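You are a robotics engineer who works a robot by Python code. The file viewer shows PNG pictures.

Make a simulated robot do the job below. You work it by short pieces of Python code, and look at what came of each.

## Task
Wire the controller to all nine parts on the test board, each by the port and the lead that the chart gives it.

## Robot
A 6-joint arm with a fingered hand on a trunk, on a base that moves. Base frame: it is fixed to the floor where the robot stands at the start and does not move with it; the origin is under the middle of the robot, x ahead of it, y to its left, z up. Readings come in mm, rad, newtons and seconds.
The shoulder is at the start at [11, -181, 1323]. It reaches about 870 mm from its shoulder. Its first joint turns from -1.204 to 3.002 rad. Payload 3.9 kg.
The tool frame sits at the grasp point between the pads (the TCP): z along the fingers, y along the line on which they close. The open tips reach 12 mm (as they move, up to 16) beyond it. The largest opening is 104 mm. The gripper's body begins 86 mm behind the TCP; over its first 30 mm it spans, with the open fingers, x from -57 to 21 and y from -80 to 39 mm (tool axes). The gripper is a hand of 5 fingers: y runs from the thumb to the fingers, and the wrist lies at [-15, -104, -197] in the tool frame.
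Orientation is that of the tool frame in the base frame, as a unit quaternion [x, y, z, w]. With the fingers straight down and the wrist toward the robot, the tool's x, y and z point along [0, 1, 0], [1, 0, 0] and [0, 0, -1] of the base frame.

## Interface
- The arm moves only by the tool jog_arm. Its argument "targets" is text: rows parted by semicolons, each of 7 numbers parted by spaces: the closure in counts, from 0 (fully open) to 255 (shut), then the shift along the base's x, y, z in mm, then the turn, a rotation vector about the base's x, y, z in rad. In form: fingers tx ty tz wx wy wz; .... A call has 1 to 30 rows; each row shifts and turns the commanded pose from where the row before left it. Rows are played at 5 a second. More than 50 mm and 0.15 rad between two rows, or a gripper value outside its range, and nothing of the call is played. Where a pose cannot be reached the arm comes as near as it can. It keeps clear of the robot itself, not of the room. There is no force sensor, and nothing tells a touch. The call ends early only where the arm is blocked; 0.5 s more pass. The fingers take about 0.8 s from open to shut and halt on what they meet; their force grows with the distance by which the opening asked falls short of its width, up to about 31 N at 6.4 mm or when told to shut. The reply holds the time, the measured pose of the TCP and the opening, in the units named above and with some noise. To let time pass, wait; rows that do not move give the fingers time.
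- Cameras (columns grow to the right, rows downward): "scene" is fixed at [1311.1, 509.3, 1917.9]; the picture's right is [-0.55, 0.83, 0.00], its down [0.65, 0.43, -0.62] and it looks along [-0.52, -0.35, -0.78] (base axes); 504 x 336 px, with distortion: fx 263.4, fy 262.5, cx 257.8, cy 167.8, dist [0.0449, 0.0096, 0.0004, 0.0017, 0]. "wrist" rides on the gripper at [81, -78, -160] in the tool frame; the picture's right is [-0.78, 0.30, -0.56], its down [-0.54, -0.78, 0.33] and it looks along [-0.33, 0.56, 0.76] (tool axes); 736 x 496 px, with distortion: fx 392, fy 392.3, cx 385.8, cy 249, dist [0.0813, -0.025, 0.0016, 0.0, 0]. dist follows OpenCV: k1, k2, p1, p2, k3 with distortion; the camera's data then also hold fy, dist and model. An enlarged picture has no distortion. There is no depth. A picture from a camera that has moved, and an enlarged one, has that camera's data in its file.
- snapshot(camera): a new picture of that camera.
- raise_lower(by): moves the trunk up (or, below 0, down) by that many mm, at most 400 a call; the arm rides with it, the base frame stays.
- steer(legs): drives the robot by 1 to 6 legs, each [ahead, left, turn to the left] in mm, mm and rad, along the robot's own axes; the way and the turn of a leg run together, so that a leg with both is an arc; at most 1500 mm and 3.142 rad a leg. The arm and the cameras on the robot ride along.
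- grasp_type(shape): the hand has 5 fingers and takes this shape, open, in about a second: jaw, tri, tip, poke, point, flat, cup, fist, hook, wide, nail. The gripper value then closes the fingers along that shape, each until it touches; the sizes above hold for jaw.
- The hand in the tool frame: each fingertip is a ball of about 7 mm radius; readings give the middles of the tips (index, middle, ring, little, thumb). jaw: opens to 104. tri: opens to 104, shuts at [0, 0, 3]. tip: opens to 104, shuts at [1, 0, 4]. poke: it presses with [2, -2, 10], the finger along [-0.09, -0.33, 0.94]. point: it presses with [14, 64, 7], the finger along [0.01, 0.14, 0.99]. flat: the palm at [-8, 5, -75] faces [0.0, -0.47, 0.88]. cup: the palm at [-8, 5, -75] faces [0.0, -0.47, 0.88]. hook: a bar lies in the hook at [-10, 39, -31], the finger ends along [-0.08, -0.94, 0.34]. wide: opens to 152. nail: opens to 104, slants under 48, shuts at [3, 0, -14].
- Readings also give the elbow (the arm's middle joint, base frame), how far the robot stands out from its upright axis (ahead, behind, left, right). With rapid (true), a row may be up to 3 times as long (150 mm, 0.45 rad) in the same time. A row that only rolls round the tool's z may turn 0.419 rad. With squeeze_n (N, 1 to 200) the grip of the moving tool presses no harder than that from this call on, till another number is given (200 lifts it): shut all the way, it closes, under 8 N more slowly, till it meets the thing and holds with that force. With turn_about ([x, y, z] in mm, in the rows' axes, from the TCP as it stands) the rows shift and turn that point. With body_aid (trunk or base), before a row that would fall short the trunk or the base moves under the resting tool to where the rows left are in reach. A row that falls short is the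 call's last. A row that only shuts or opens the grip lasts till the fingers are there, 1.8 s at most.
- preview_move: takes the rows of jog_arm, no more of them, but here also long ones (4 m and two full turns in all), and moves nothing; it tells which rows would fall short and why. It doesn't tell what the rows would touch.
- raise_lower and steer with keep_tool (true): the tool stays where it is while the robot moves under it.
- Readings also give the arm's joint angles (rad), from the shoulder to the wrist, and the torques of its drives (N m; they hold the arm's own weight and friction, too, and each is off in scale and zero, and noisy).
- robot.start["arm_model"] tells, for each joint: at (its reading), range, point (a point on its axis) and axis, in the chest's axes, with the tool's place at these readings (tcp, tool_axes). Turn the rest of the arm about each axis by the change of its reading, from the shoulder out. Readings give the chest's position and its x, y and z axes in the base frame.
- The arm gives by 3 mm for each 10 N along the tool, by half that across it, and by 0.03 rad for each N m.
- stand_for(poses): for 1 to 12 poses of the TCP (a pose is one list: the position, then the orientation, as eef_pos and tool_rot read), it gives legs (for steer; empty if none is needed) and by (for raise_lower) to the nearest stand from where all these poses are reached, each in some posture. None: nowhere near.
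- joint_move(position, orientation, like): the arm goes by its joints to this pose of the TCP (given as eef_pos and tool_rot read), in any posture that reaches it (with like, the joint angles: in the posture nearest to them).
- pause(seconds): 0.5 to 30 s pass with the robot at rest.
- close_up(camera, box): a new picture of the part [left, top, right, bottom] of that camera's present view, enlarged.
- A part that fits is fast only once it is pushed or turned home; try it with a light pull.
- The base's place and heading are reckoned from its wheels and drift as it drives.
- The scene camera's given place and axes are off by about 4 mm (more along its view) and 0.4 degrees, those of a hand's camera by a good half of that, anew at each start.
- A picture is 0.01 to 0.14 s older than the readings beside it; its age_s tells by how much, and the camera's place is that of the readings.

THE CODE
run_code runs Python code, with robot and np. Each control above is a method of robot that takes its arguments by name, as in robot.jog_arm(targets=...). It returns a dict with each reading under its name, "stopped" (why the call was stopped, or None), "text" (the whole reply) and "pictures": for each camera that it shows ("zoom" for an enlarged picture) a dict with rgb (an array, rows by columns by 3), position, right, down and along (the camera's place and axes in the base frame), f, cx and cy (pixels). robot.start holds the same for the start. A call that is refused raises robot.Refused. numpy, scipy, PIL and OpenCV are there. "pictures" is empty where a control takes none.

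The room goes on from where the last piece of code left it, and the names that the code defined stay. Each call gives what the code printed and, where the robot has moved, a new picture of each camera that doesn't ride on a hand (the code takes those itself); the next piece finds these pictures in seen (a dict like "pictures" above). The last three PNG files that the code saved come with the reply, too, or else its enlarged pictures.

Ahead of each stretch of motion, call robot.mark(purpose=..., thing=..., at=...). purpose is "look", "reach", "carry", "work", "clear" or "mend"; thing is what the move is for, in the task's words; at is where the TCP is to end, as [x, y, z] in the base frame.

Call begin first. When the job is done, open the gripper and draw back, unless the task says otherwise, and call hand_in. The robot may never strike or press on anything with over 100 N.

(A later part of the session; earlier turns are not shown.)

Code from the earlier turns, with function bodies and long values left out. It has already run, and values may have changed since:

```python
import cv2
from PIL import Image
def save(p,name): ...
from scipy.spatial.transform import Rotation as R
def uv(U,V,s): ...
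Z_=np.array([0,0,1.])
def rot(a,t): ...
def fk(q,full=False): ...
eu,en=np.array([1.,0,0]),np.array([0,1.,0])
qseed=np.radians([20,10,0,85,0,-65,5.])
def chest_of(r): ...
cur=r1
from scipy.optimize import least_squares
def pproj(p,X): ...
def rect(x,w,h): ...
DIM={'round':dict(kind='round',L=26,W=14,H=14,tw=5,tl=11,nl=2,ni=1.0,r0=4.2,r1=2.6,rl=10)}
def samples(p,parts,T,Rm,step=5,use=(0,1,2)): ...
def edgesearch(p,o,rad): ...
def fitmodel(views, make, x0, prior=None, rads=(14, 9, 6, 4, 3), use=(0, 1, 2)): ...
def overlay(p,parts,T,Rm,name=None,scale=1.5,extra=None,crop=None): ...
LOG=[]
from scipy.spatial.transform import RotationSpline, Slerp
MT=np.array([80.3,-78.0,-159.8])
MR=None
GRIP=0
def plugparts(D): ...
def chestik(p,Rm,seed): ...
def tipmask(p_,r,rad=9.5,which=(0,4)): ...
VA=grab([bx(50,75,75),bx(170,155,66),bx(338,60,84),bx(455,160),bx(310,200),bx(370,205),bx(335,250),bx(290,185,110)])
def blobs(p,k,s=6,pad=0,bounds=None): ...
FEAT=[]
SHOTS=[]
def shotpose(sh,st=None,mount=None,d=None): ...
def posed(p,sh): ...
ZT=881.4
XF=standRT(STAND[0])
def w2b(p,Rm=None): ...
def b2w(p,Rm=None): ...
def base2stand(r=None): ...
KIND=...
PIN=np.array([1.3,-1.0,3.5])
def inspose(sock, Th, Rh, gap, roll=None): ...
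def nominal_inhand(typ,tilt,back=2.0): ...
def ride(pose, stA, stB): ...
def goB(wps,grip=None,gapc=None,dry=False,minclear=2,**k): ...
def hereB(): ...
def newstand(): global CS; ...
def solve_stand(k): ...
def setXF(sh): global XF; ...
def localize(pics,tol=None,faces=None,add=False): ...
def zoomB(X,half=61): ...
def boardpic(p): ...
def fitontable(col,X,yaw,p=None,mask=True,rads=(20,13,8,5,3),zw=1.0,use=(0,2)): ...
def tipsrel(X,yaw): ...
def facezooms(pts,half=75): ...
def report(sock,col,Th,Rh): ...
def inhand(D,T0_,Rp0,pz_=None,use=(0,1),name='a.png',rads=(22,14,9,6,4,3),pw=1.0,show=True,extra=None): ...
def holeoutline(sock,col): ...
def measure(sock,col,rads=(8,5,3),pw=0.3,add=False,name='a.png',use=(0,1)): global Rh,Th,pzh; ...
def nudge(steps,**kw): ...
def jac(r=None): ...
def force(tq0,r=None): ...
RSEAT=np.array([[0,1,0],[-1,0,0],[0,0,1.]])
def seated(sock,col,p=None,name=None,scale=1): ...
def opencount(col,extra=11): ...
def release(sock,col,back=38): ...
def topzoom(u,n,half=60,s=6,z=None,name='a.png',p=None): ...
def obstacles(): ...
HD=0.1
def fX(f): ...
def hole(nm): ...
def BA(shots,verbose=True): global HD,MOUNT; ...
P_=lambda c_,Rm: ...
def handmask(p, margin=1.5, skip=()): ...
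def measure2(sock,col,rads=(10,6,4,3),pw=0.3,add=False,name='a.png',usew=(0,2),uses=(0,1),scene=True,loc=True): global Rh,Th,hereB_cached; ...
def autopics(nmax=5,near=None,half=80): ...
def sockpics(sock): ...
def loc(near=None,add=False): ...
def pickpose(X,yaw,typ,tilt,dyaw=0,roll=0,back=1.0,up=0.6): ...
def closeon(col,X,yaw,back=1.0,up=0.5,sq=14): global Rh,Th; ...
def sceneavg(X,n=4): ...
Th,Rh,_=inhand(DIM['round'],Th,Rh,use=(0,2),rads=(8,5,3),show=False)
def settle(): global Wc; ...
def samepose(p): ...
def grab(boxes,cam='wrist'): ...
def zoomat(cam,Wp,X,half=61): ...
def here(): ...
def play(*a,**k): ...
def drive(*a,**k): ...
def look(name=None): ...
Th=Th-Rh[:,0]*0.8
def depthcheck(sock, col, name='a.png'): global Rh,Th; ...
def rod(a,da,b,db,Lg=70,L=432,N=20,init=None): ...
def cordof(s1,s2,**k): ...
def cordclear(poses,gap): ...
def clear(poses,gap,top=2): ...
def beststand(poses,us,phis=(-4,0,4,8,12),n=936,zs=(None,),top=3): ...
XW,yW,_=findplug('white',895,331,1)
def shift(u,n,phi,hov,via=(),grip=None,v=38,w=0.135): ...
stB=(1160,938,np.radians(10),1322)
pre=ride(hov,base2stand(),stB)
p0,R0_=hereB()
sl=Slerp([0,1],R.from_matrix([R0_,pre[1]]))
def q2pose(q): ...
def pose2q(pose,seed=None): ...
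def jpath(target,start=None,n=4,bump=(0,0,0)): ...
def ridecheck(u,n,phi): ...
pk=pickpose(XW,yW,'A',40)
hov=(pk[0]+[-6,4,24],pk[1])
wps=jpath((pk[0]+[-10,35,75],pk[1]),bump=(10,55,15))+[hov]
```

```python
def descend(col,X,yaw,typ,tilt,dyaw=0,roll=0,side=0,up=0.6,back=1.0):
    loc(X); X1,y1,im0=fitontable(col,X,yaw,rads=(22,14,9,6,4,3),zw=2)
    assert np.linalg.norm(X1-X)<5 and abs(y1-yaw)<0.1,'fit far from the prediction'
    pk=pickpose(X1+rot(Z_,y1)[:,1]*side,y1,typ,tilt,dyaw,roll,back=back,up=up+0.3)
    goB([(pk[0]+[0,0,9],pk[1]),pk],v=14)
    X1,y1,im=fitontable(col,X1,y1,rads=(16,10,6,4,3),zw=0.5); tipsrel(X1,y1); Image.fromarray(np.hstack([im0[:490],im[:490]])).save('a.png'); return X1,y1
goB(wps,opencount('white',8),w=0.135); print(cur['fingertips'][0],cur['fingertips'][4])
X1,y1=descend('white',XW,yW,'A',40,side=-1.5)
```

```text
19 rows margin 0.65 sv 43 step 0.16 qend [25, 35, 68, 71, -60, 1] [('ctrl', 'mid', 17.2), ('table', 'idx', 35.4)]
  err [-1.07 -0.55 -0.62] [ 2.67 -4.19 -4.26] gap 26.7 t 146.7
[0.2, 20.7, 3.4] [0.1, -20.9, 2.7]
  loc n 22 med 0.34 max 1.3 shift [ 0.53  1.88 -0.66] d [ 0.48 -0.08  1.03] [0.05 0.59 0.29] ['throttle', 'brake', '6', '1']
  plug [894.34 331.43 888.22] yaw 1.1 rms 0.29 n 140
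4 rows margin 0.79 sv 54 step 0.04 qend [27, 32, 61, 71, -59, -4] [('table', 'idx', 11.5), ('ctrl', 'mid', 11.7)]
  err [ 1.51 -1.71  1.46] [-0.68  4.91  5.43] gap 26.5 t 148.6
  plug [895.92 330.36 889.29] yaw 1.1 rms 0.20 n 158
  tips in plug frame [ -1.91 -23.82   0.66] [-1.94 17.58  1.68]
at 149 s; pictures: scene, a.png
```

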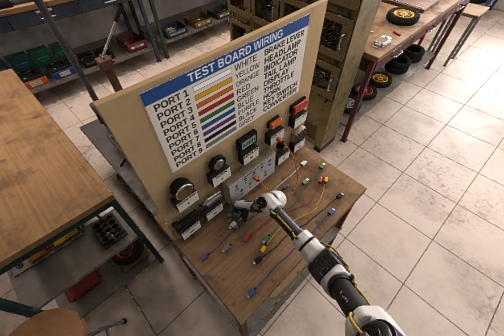

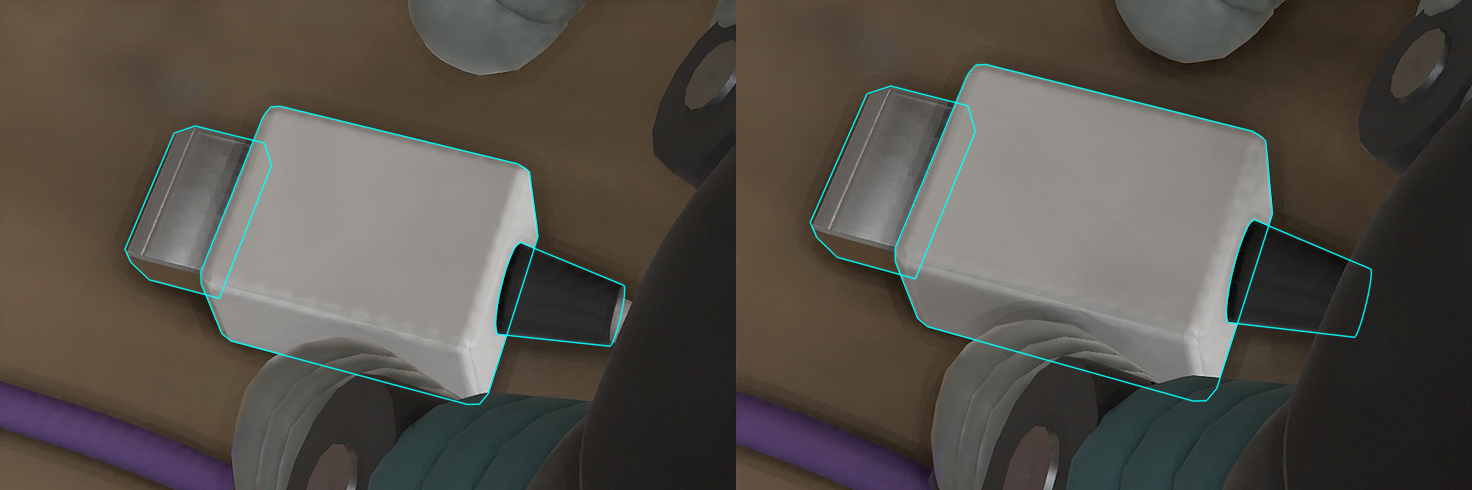

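```python
def closeon(col,X,yaw,back=1.0,up=0.5,sq=14,name='a.png'):
    global Th,Rh
    p,Rm=hereB(); ft=np.array(cur['fingertips']); Rp=rot(Z_,yaw); m=(p+Rm@(ft[0]+ft[4])/2-X)@Rp; d=Rp@(np.array([-back,0,up])-m)
    assert np.abs(d).max()<5
    pre=[[opencount(col,3),*(XF[0].T@d),0,0,0],[opencount(col,2),0,0,0,0,0,0]] if np.abs(d).max()>0.7 else []
    play(pre+[[255,0,0,0,0,0,0]],squeeze_n=sq,force=True); print('  ',cur['fingertips'][0],cur['fingertips'][4],cur['finger_gap'])
    p0,R0_=hereB(); ft=np.array(cur['fingertips']); Rh=R0_.T@Rp; Th=(ft[0]+ft[4])/2+Rh@np.array([back,0,-up-0.7])
    Th,Rh,_=inhand(DIM[KIND[col]],Th,Rh,use=(0,2) if Rh[0,0]<0 else (0,1,2),rads=(16,10,6,4,3),name=name)
closeon('white',X1,y1)
```

```text
[1.7, 13.8, 2.8] [1.9, -15.5, 1.6] 20.8
  in hand [1.18 0.55 4.  ] axis [0.75 0.01 0.66] rms 0.41 n 185 tips [ -0.21 -13.21   1.6 ] [-1.27 16.09  1.85]
at 150 s; pictures: scene, a.png
```

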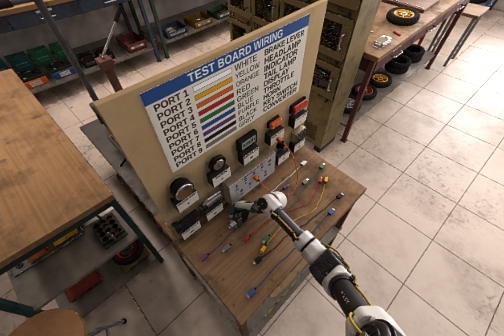

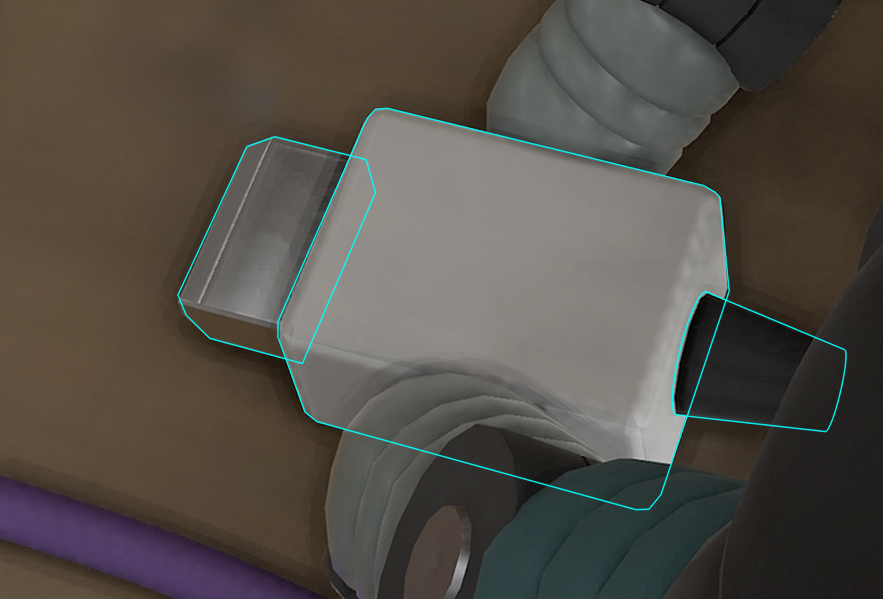

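```python
def carry(sock,col,mids,gap=12,lift=(0,5,20),**k):
    p0,R0_=hereB(); D=DIM[KIND[col]]; ip=inspose(sock,Th,Rh,D['tl']+gap); sl=Slerp([0,1],R.from_matrix([R0_,ip[1]]))
    wps=[(p0+lift,sl(0.03).as_matrix())]+[(np.array(m[:3],float),sl(m[3]).as_matrix()) for m in mids]+[ip]
    if not k.get('dry'): robot.mark(purpose='carry',thing='%s lead to %s'%(col,('port '+sock) if sock.isdigit() else sock),at=b2w(inspose(sock,Th,Rh,0)[0]).tolist())
    r=goB(wps,gapc=D['W']-3,**{'v':34,'w':0.125,**k})
    if r: print('  ',cur['fingertips'][0],cur['fingertips'][4])
carry('brake','white',[(915,345,935,0.5)])
e,a=measure2('brake','white',rads=(16,10,6,4,3),usew=(0,1,2),scene=False,add=True); save(Wc,'b.png')
```

```text
15 rows margin 0.20 sv 55 step 0.22 qend [25, -2, 70, -50, -68, 120] [('ctrl', 'mid', 17.5), ('table', 'idx', 19.6)]
  err [-1.57 -0.06 -2.59] [ 0.81  5.35 -4.42] gap 19.9 t 153.3
   [1.7, 13.8, 2.8] [1.9, -15.5, 1.6]
  loc n 21 med 0.22 max 1.9 shift [ 0.7   0.21 -0.39] d [ 0.01 -0.18  0.71] [ 0.28 -0.07  0.63] ['brake', '2', '1', '9', '7', '8', '6']
  in hand [0.63 0.55 4.96] axis [ 0.78 -0.02  0.63] rms [(0.4, 187)] tips [ -0.82 -13.16   2.72] [-0.77 16.16  2.96]
  tip-hole (u,n,z) [-0.07 11.57 -3.23] angles about (u,n,z) deg [-1.99  0.22  1.95]
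at 153 s; pictures: scene, a.png, b.png
```

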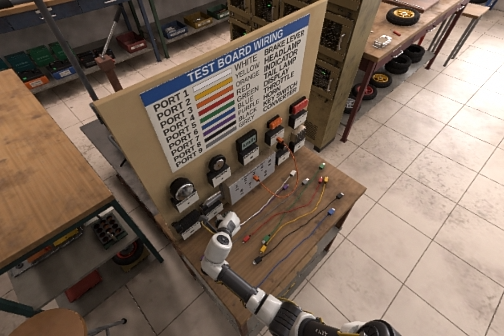

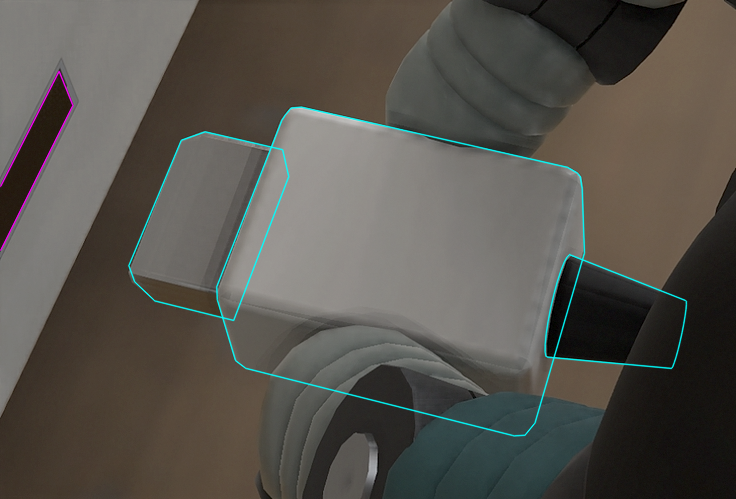

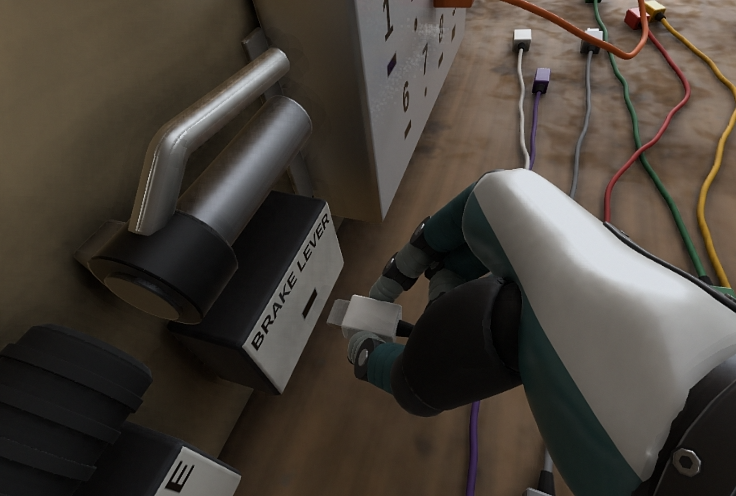

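```python
def align(sock,col,typ,gap=2.5,tol=0.55):
    D=DIM[KIND[col]]; kw=dict(usew=(0,1,2),scene=False) if typ=='A' else dict(usew=(0,2),scene=True)
    goB([inspose(sock,Th,Rh,D['tl']+gap)],v=8,gapc=D['W']-3,minclear=0)
    e,a=measure2(sock,col,rads=(7,5,3),**kw)
    for k in range(2):
        if max(abs(e[0]),abs(e[2]))<tol and np.abs(a).max()<0.03: break
        if np.abs(a).max()>=0.02: goB([inspose(sock,Th,Rh,D['tl']+min(e[1],1.3))],v=8,gapc=D['W']-3,minclear=0)
        else: nudge([(-e[0],-max(0,e[1]-1.3),-e[2])])
        e,a=measure2(sock,col,rads=(5,3),**kw)
    return e,a
e,a=align('brake','white','A')
```

```text
2 rows margin 0.20 sv 86 step 0.04 qend [29, -2, 66, -49, -71, 120] [('brake', 'idx', 17.2), ('brake^', 'idx', 29.7)]
  err [ 0.55 -0.76  1.18] [ 1.65 -4.89  4.01] gap 19.9 t 154.4
  loc n 16 med 0.29 max 0.8 shift [ 0.26  0.76 -1.06] d [ 0.15  0.38 -0.36] [ 1.42 -0.24  0.41] ['brake', '1', '7']
  in hand [0.73 0.43 4.72] axis [ 0.79 -0.03  0.62] rms [(0.34, 188)] tips [ -0.83 -13.3    2.42] [-0.5  16.02  2.8 ]
  tip-hole (u,n,z) [1.28 2.78 0.63] angles about (u,n,z) deg [-0.85  0.    0.75]
  loc n 14 med 0.12 max 1.7 shift [-0.64 -0.95  0.36] d [-0.38 -0.45 -0.  ] [-0.35  0.49  0.51] ['1', '7', '6']
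  in hand [0.94 0.23 4.33] axis [ 0.8  -0.04  0.6 ] rms [(0.45, 191)] tips [ -0.81 -13.53   1.76] [-0.3  15.77  2.65]
  tip-hole (u,n,z) [-0.06  0.55  1.6 ] angles about (u,n,z) deg [-1.86  1.05  1.07]
1 rows margin 0.21 sv 88 step 0.04 qend [31, -2, 65, -47, -73, 119] [('brake', 'idx', 15.2), ('brake^', 'idx', 28.1)]
  err [1.24 0.6  0.31] [-1.15 -0.49 -3.89] gap 19.9 t 155.6
  loc n 14 med 0.22 max 1.9 shift [-0.31 -0.27 -0.57] d [-0.61 -0.62 -0.6 ] [0.92 0.84 0.59] ['brake', '1', '7', '6']
  in hand [0.64 0.53 4.95] axis [ 0.78 -0.02  0.62] rms [(0.4, 187)] tips [ -0.84 -13.16   2.8 ] [-0.71 16.16  2.85]
  tip-hole (u,n,z) [ 0.19  0.98 -1.56] angles about (u,n,z) deg [ 1.57 -1.66 -0.92]
at 156 s; pictures: scene, a.png
```

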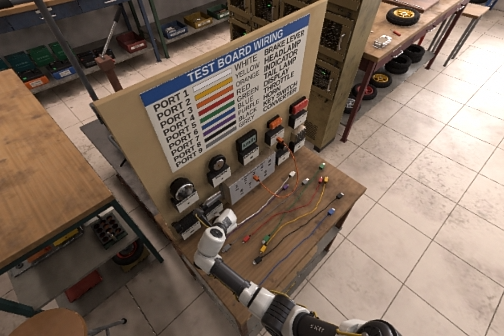

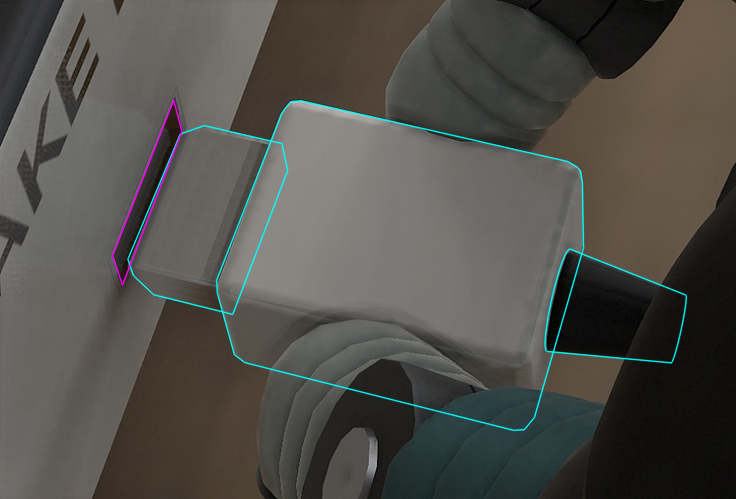

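```python
def avgzoom(X,n=4,half=61):
    ps=[zoomB(X,half) for k in range(n)]; p=dict(ps[0]); p['rgb']=np.mean([q['rgb'] for q in ps],0).round().astype(np.uint8); return p
pt,Rt=hereB(); p=boardpic(avgzoom(pt+Rt@(Th+Rh[:,0]*5)))
lab=cv2.cvtColor(p['rgb'],cv2.COLOR_RGB2LAB); lab[...,0]=cv2.createCLAHE(4.0,(4,4)).apply(lab[...,0]); q=dict(p,rgb=cv2.cvtColor(lab,cv2.COLOR_LAB2RGB))
im=cv2.resize(q['rgb'],None,fx=2,fy=2,interpolation=cv2.INTER_CUBIC); parts=plugparts(DIM['flat']); a_=zoomB(pt+Rt@(Th+Rh[:,0]*5)); p['mask']=tipmask(a_,cur,which=(4,))
o=samples(p,parts,pt+Rt@Th,Rt@Rh); ee,ww=edgesearch(p,o,4)
for s_,x_,w_ in zip(o,ee,ww):
    cv2.circle(im,tuple(np.round(s_[4:6]*2+.5).astype(int).tolist()),1,(0,255,255),-1); cv2.circle(im,tuple(np.round(x_*2+.5).astype(int).tolist()),1+int(w_>0.5),(255,0,0),-1)
Image.fromarray(im[100:,100:]).save('a.png')
```

```text
at 156 s; pictures: a.png
```

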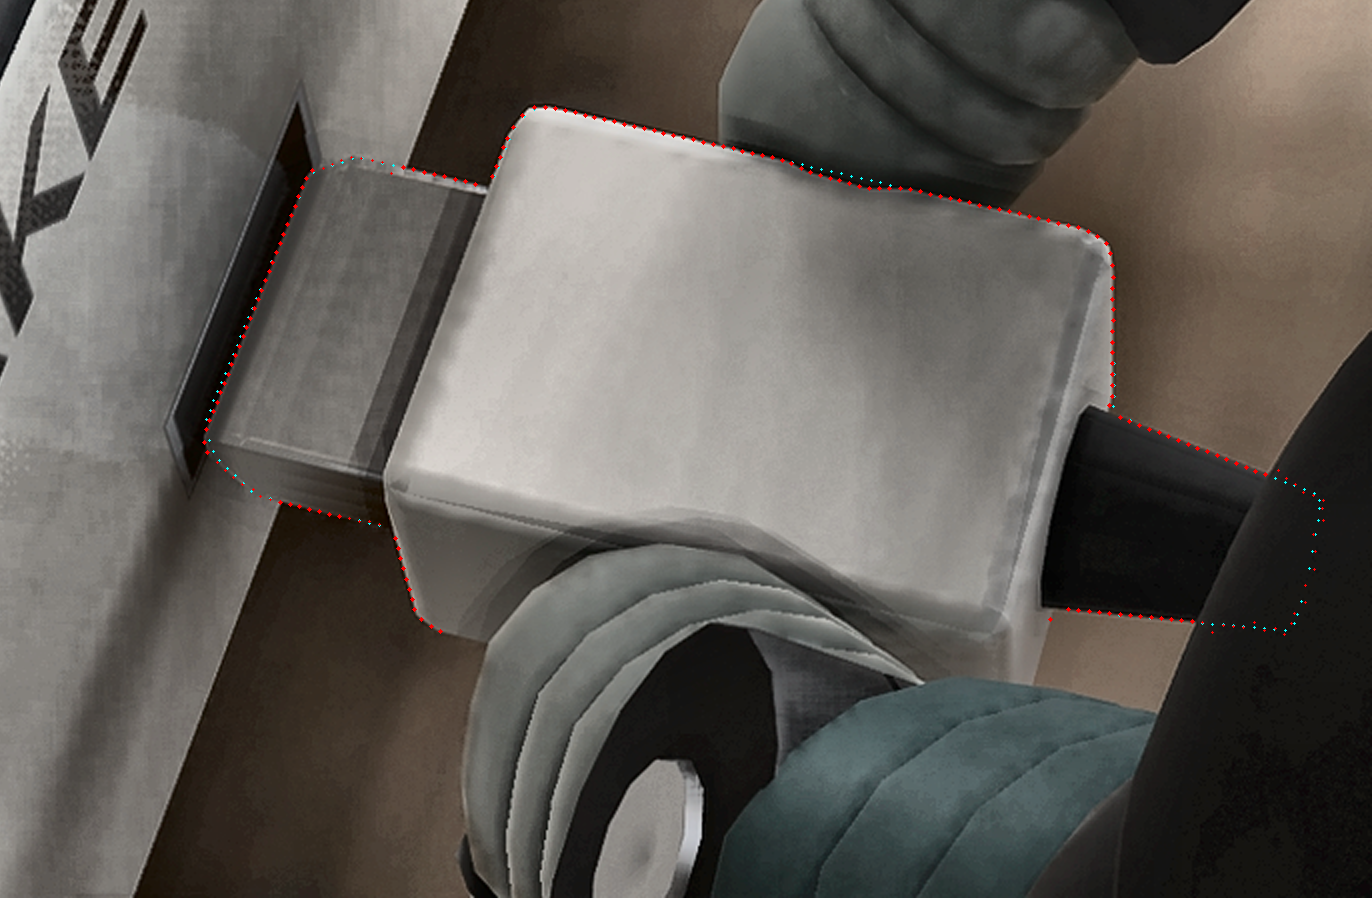

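```python
robot.mark(purpose='work',thing='white lead into the brake lever',at=b2w(inspose('brake',Th,Rh,0)[0]).tolist())
tq0=np.array(cur['joint torques'])
nudge([(0,0,1.2),(0,-2,0),(0,-2,0),(0,-2,-0.2)]); print(force(tq0)[0])
e,a=measure2('brake','white',rads=(7,5,3),usew=(0,2),scene=False)
```

```text
[-1.71 -4.54 -1.21]
  loc n 11 med 0.14 max 0.7 shift [0.12 0.92 0.17] d [-0.42  0.25 -0.42] [0.64 0.25 1.31] []
  in hand [ 4.02 -2.71 -3.93] axis [0.73 0.08 0.68] rms [(0.34, 115)] tips [  3.73 -13.05 -10.77] [ 1.56 12.46 -3.33]
  tip-hole (u,n,z) [ 0.89 -0.27  7.2 ] angles about (u,n,z) deg [ 6.97 12.74 -6.4 ]
at 157 s; pictures: scene, a.png
```

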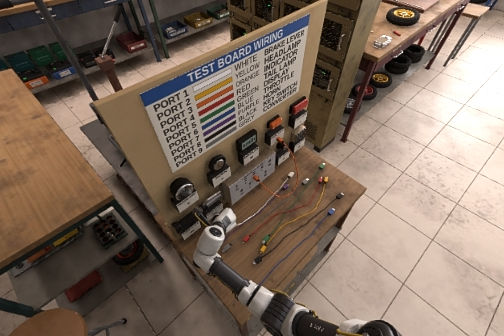

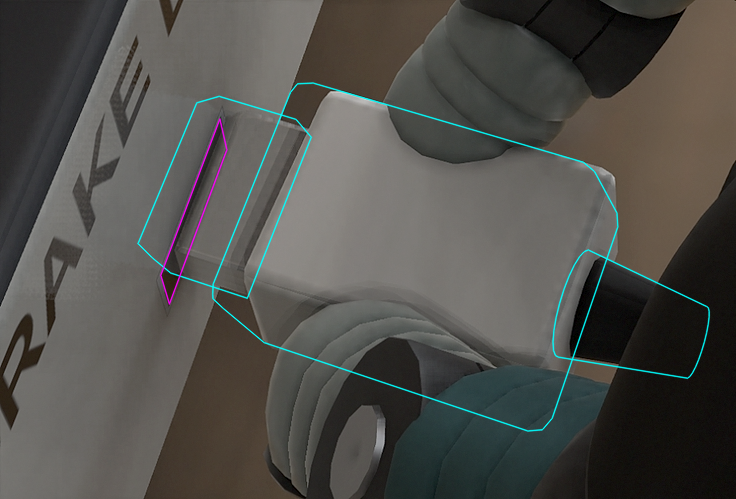

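```python
Th0,Rh0=np.array([0.73,0.44,4.74]),None
def clahe(p):
    lab=cv2.cvtColor(p['rgb'],cv2.COLOR_RGB2LAB); lab[...,0]=cv2.createCLAHE(3.0,(4,4)).apply(lab[...,0]); return cv2.cvtColor(lab,cv2.COLOR_LAB2RGB)
pJ=grab([[300,272,423,355]])[0]; pJb=boardpic(pJ); rJ=cur; print(cur['fingertips'],cur['finger_gap'])
robot.mark(purpose='mend',thing='white plug at the brake lever',at=here()[0].tolist())
nudge([(0,3.5,0),(0,3.5,0)]); print(cur['fingertips'],cur['finger_gap'])
pK=grab([[300,272,423,355]])[0]
Image.fromarray(cv2.resize(clahe(pJ),None,fx=1.6,fy=1.6,interpolation=cv2.INTER_CUBIC)).save('a.png'); Image.fromarray(cv2.resize(clahe(pK),None,fx=1.6,fy=1.6,interpolation=cv2.INTER_CUBIC)).save('b.png')
```

```text
[[0.5, 12.6, 3.4], [-7.9, -2.9, -58.1], [-24.7, -4.1, -65.7], [-37.6, -5.7, -71.0], [1.8, -14.0, 2.1]] 17.4
[[1.3, 12.4, 3.1], [-7.9, -2.9, -58.1], [-24.7, -4.1, -65.7], [-37.6, -5.7, -71.0], [2.3, -13.6, 2.8]] 14.4
at 158 s; pictures: scene, a.png, b.png
```

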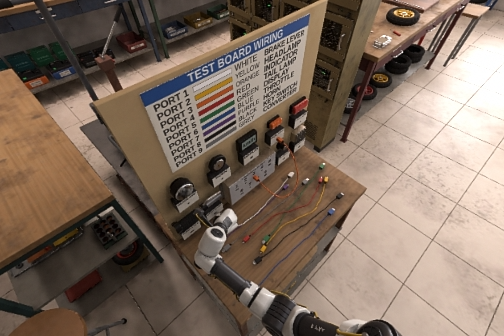

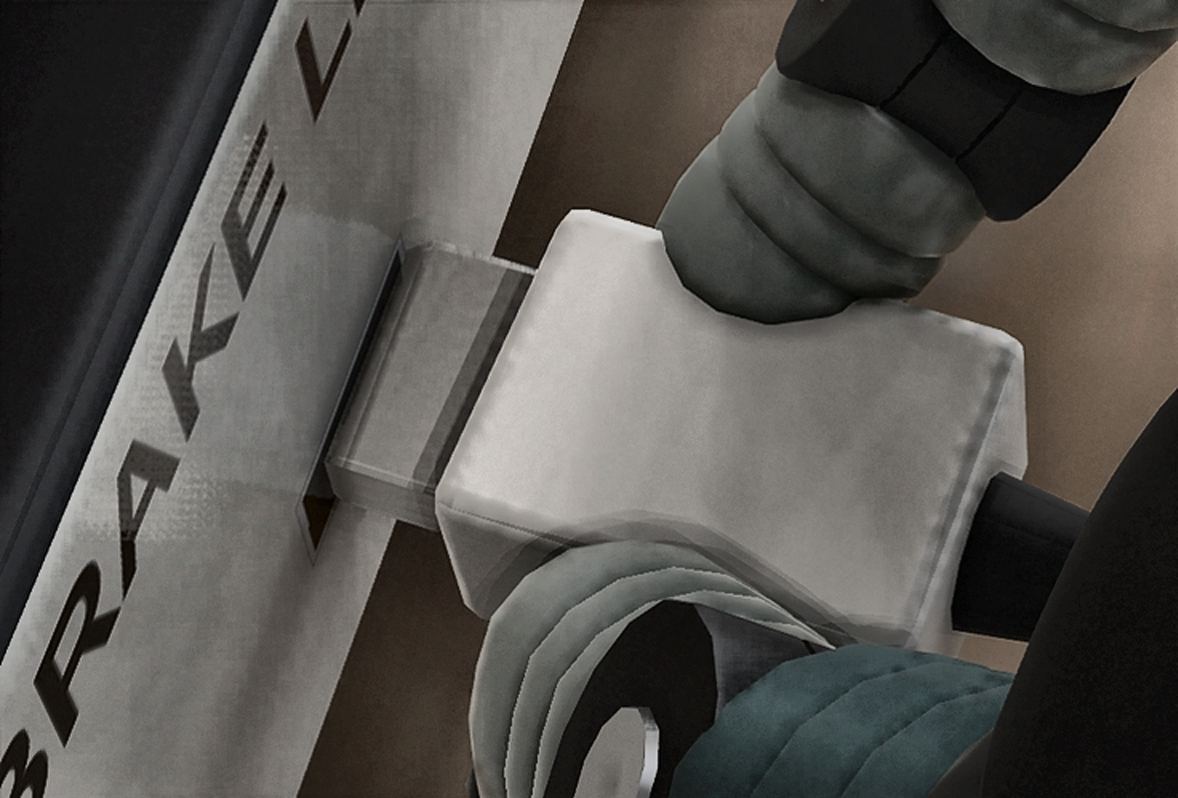

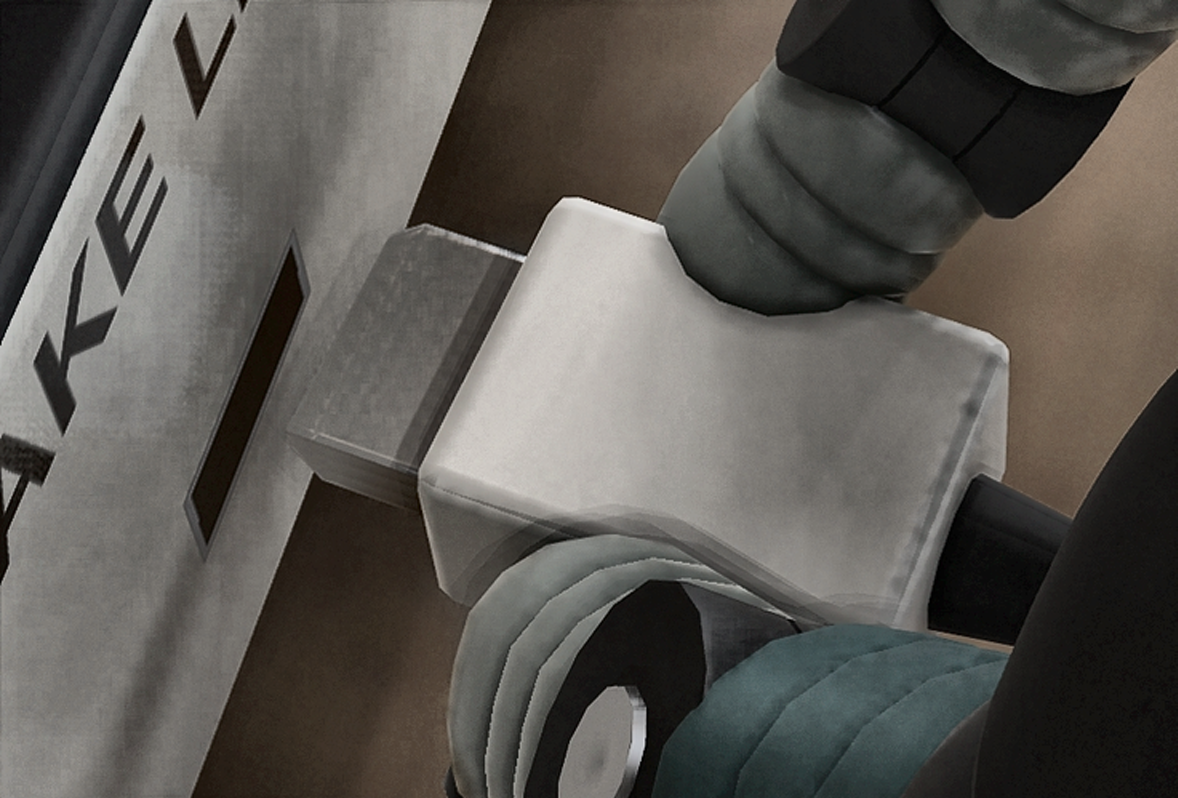

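```python
p0,R0_=hereB(); tg=np.array([927,312,ZT+7+5.0])-R0_@PIN
goB([(np.array([p0[0],tg[1]-4,p0[2]-20]),R0_),(tg,R0_)],v=24,gapc=16); print(cur['fingertips'],cur['finger_gap'])
play([[opencount('white',10),0,0,0,0,0,0]],force=True); print(cur['fingertips'],cur['finger_gap'])
save(Wc,'a.png')
```

```text
5 rows margin 0.19 sv 85 step 0.04 qend [25, -2, 64, -49, -69, 125] [('table', 'idx', 16.4), ('brake', 'idx', 21.5)]
  err [ 1.07 -0.72 -1.29] [-0.61  1.05  0.45] gap 14.4 t 159.4
[[1.5, 12.1, 2.8], [-7.9, -2.9, -58.1], [-24.7, -4.1, -65.7], [-37.6, -5.7, -71.0], [2.3, -13.6, 2.8]] 14.4
[[1.1, 22.6, 3.7], [-9.1, -4.1, -47.7], [-25.7, -6.8, -55.8], [-35.5, -7.6, -63.7], [0.5, -22.9, 3.4]] 30.6
at 161 s; pictures: scene, a.png
```

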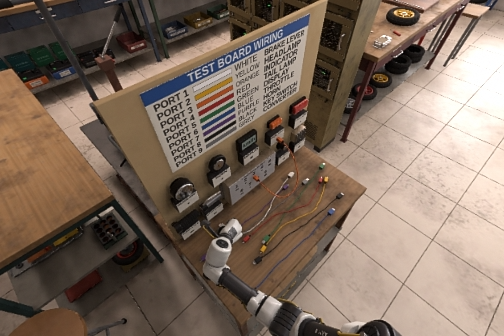

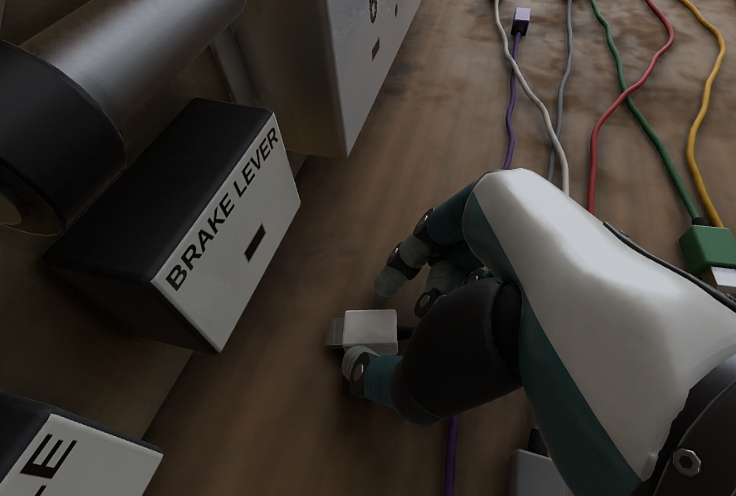

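```python
D=DIM['flat']; parts=plugparts(D); a,b,h=12.4,8.85,6.4
obj=np.array([(a,-b,h),(a,b,h),(a,b,-h),(-a,-b,h),(-a,b,h),(-a,-b,-h)]); img=np.array([uv(*k,1.6) for k in [(578,213),(442,497),(470,606),(1015,345),(912,645),(1026,468)]])
def r_(x): return (pproj(pJb,obj@(R.from_rotvec(x[3:]).as_matrix()@RSEAT).T+x[:3])-img).ravel()
x0=least_squares(r_,np.r_[hole('brake')+en*21,0,0,0]).x; print(x0[:3]-hole('brake'),np.degrees(x0[3:]),r_(x0))
sc=lambda P:[uv(*k,1.6) for k in P]
pJb['mask']=[sc([(650,200),(940,280),(920,320),(760,335),(660,280)]),sc([(485,610),(560,535),(690,530),(840,630),(1100,660),(1100,800),(460,800)]),sc([(1080,500),(1178,380),(1178,800),(1020,660)]),sc([(280,560),(390,230),(450,240),(350,540)])]
def mk(x,iv): return parts,x[:3],R.from_rotvec(x[3:]).as_matrix()@RSEAT
x,e,n=fitmodel([pJb],mk,x0,None,rads=(8,5,3,2)); _,T,Rp=mk(x,0); print('tip',T+Rp[:,0]*22-hole('brake'),np.degrees(x[3:]),e,n)
for sy in(-1,1):
  for sz in(-1,1): print(T+Rp@[22,sy*6.15,sz*1.4]-hole('brake'))
ho=[hole('brake')+rect(0,14.9,5.45)[[0,1,3,2]][:,[1,0,2]]+en*HD]
overlay(dict(pJb,rgb=clahe(pJb)),*mk(x,0),name='a.png',scale=1.6,extra=ho)
bl=[b_ for p_ in VA for b_ in blobs(posed(p_,SHOTS[1]),'brake')]; print([np.round(b_,2).tolist() for b_ in bl if b_[2]>60])
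print([(f['name'],round(f['A'],1)) for f in FEAT if f['name']])
```

```text
[-0.84 21.34 -0.56] [ 1.74 -1.95 -5.26] [-0.05 -0.5   0.68 -0.86  0.95  2.83  4.33  0.1  -2.98  0.22 -2.88 -1.79]
tip [-2.39 -0.56 -0.27] [ 2.54 -0.58 -5.24] 0.1280141914518353 108
[-8.5   0.07 -1.72]
[-8.54 -0.06  1.08]
[ 3.75 -1.06 -1.62]
[ 3.71 -1.18  1.18]
[[927.62, 942.19, 89.08, 15.5, 5.83]]
[('headlamp', np.float64(35.4)), ('horn', np.float64(35.1)), ('display', np.float64(120.2)), ('indicator', np.float64(35.4)), ('tail', np.float64(34.2)), ('throttle', np.float64(89.9)), ('brake', np.float64(89.6)), ('key', np.float64(89.2)), ('converter', np.float64(113.9)), ('2', np.float64(32.8)), ('1', np.float64(84.1)), ('6', np.float64(84.1)), ('5', np.float64(113.6)), ('4', np.float64(32.3)), ('3', np.float64(31.8)), ('9', np.float64(109.8)), ('7', np.float64(32.4)), ('8', np.float64(82.4))]
at 161 s; pictures: a.png
```

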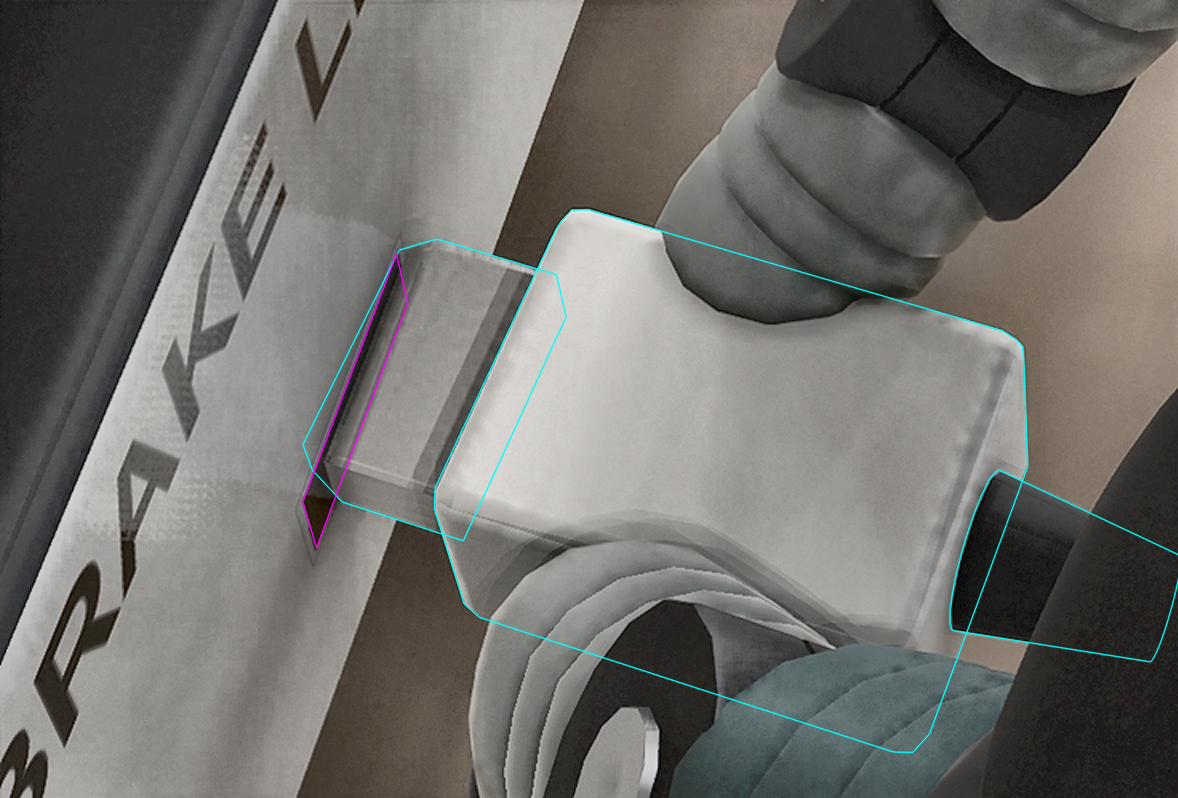

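```python
def shottool(s):
    pc,Rc=shotpose(s); Rt=Rc.T@MR; return pc-Rt@MT,Rt
pa_,Ra=shottool(SHOTS[-2])
for s in SHOTS[-5:]:
    pt_,Rt_=shottool(s); print(pt_-pa_,np.degrees(R.from_matrix(Rt_@Ra.T).as_rotvec()),len(s['obs']))
for r_ in LOG[-11:]: print(r_['time_s'],r_['finger_gap'],r_['fingertips'][0],r_['fingertips'][4],r_['fingertips'][1],w2b(r_['eef_pos']))
loc(); Xw,yw,im=fitontable('white',np.array([931,308,ZT+7]),np.radians(-78),rads=(40,28,18,10,6,3),zw=2); Image.fromarray(im).save('a.png'); tipsrel(Xw,yw);
```

```text
[-1.43 10.84 -3.31] [-4.01  1.51  2.99] 21
[0.33 1.85 0.89] [-1.83  1.01  1.29] 16
[-1.34 -0.46  1.04] [-1.86  1.06  1.29] 14
[0. 0. 0.] [0. 0. 0.] 14
[-0.33 -4.06  1.41] [ 0.02 -0.03  0.02] 11
146.7 26.7 [0.2, 20.7, 3.4] [0.1, -20.9, 2.7] [-9.3, -3.6, -47.5] [883.19 337.82 911.9 ]
148.6 26.5 [0.2, 20.7, 3.4] [1.0, -20.7, 2.7] [-9.3, -3.6, -47.5] [889.19 328.87 889.31]
150.0 20.8 [1.7, 13.8, 2.8] [1.9, -15.5, 1.6] [-8.1, -3.7, -57.1] [889.29 331.54 888.01]
153.3 19.9 [1.7, 13.8, 2.8] [1.9, -15.5, 1.6] [-7.9, -2.9, -58.1] [925.08 300.98 941.45]
154.4 19.9 [1.7, 13.8, 2.8] [1.9, -15.5, 1.6] [-7.9, -2.9, -58.1] [927.4  292.07 945.36]
154.8 19.9 [1.7, 13.8, 2.8] [1.9, -15.5, 1.6] [-7.9, -2.9, -58.1] [927.42 289.83 945.16]
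155.6 19.9 [1.7, 13.8, 2.8] [1.9, -15.5, 1.6] [-7.9, -2.9, -58.1] [927.86 290.22 945.56]
156.9 17.4 [0.5, 12.6, 3.4] [1.8, -14.0, 2.1] [-7.9, -2.9, -58.1] [927.29 285.73 946.27]
157.9 14.4 [1.3, 12.4, 3.1] [2.3, -13.6, 2.8] [-7.9, -2.9, -58.1] [926.81 291.44 945.76]
159.4 14.4 [1.5, 12.1, 2.8] [2.3, -13.6, 2.8] [-7.9, -2.9, -58.1] [925.86 315.05 893.64]
160.8 30.6 [1.1, 22.6, 3.7] [0.5, -22.9, 3.4] [-9.1, -4.1, -47.7] [925.74 314.62 893.74]
  loc n 14 med 0.30 max 0.8 shift [-0.02 -1.31  0.38] d [-0.37 -0.94 -0.07] [-0.83 -0.88 -0.04] ['brake', '7', '6']
  plug [931.2  309.67 888.42] yaw -74.3 rms 0.29 n 161
  tips in plug frame [ -8.   -25.52   3.94] [ 5.37 17.97  3.56]
at 161 s; pictures: a.png
```

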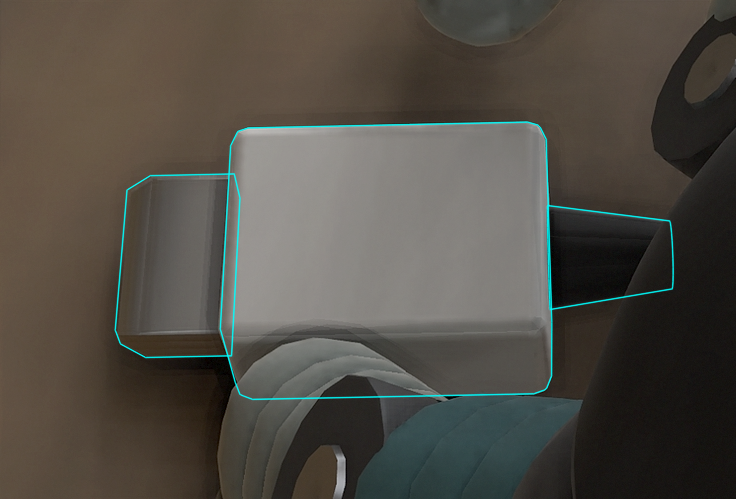

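```python
def closeon(col,X,yaw,back=1.0,up=-0.3,sq=14,name='a.png'):
    global Th,Rh,Rh_table
    p,Rm=hereB(); ft=np.array(cur['fingertips']); Rp=rot(Z_,yaw); m=(p+Rm@(ft[0]+ft[4])/2-X)@Rp; d=Rp@(np.array([-back,0,up])-m)
    assert np.abs(d).max()<5
    if np.abs(d).max()>0.6:
        play([[GRIP,*(XF[0].T@d),0,0,0]],force=True); X,yaw,_=fitontable(col,X,yaw,rads=(16,10,6,4,3),zw=0.3); tipsrel(X,yaw); Rp=rot(Z_,yaw)
    play([[255,0,0,0,0,0,0]],squeeze_n=sq,force=True); print('  ',cur['fingertips'][0],cur['fingertips'][4],cur['finger_gap'])
    p0,R0_=hereB(); ft=np.array(cur['fingertips']); Rh=R0_.T@Rp; Th=(ft[0]+ft[4])/2+Rh@np.array([back,0,-1.0])
    Th,Rh,_=inhand(DIM[KIND[col]],Th,Rh,use=(0,2) if Rh[0,0]<0 else (0,1,2),rads=(16,10,6,4,3),name=name); Rh_table=Rh
    print('   up vector',R0_@Rh[:,2])
pk=pickpose(Xw,yw,'A',41,-3,0,up=0.2)
robot.mark(purpose='mend',thing='white plug, new grip',at=b2w(pk[0]).tolist())
goB([pk],v=10,w=0.1)
Xw,yw,im=fitontable('white',Xw,yw,rads=(16,10,6,4,3),zw=0.3); tipsrel(Xw,yw)
closeon('white',Xw,yw)
```

```text
5 rows margin 0.19 sv 76 step 0.07 qend [18, 2, 73, -41, -56, 114] [('table', 'lit', 10.5), ('brake', 'idx', 48.0)]
  err [-0.39 -1.17  1.07] [-0.56  3.82  2.19] gap 30.8 t 162.1
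  plug [933.85 308.65 888.26] yaw -70.9 rms 0.36 n 163
  tips in plug frame [ -4.48 -26.32   1.23] [ 0.57 18.81  1.76]
  plug [934.5  309.88 887.89] yaw -70.9 rms 0.39 n 171
  tips in plug frame [ -4.03 -22.76   0.71] [ 0.3  21.04  1.17]
   [-0.1, 15.5, 3.0] [0.9, -15.0, 3.0] 17.3
  in hand [2.21 0.6  5.51] axis [ 0.73 -0.08  0.68] rms 0.21 n 187 tips [ -4.52 -14.6    0.39] [-1.49 15.77  0.76]
   up vector [-0.   -0.04  1.  ]
at 164 s; pictures: scene, a.png
```

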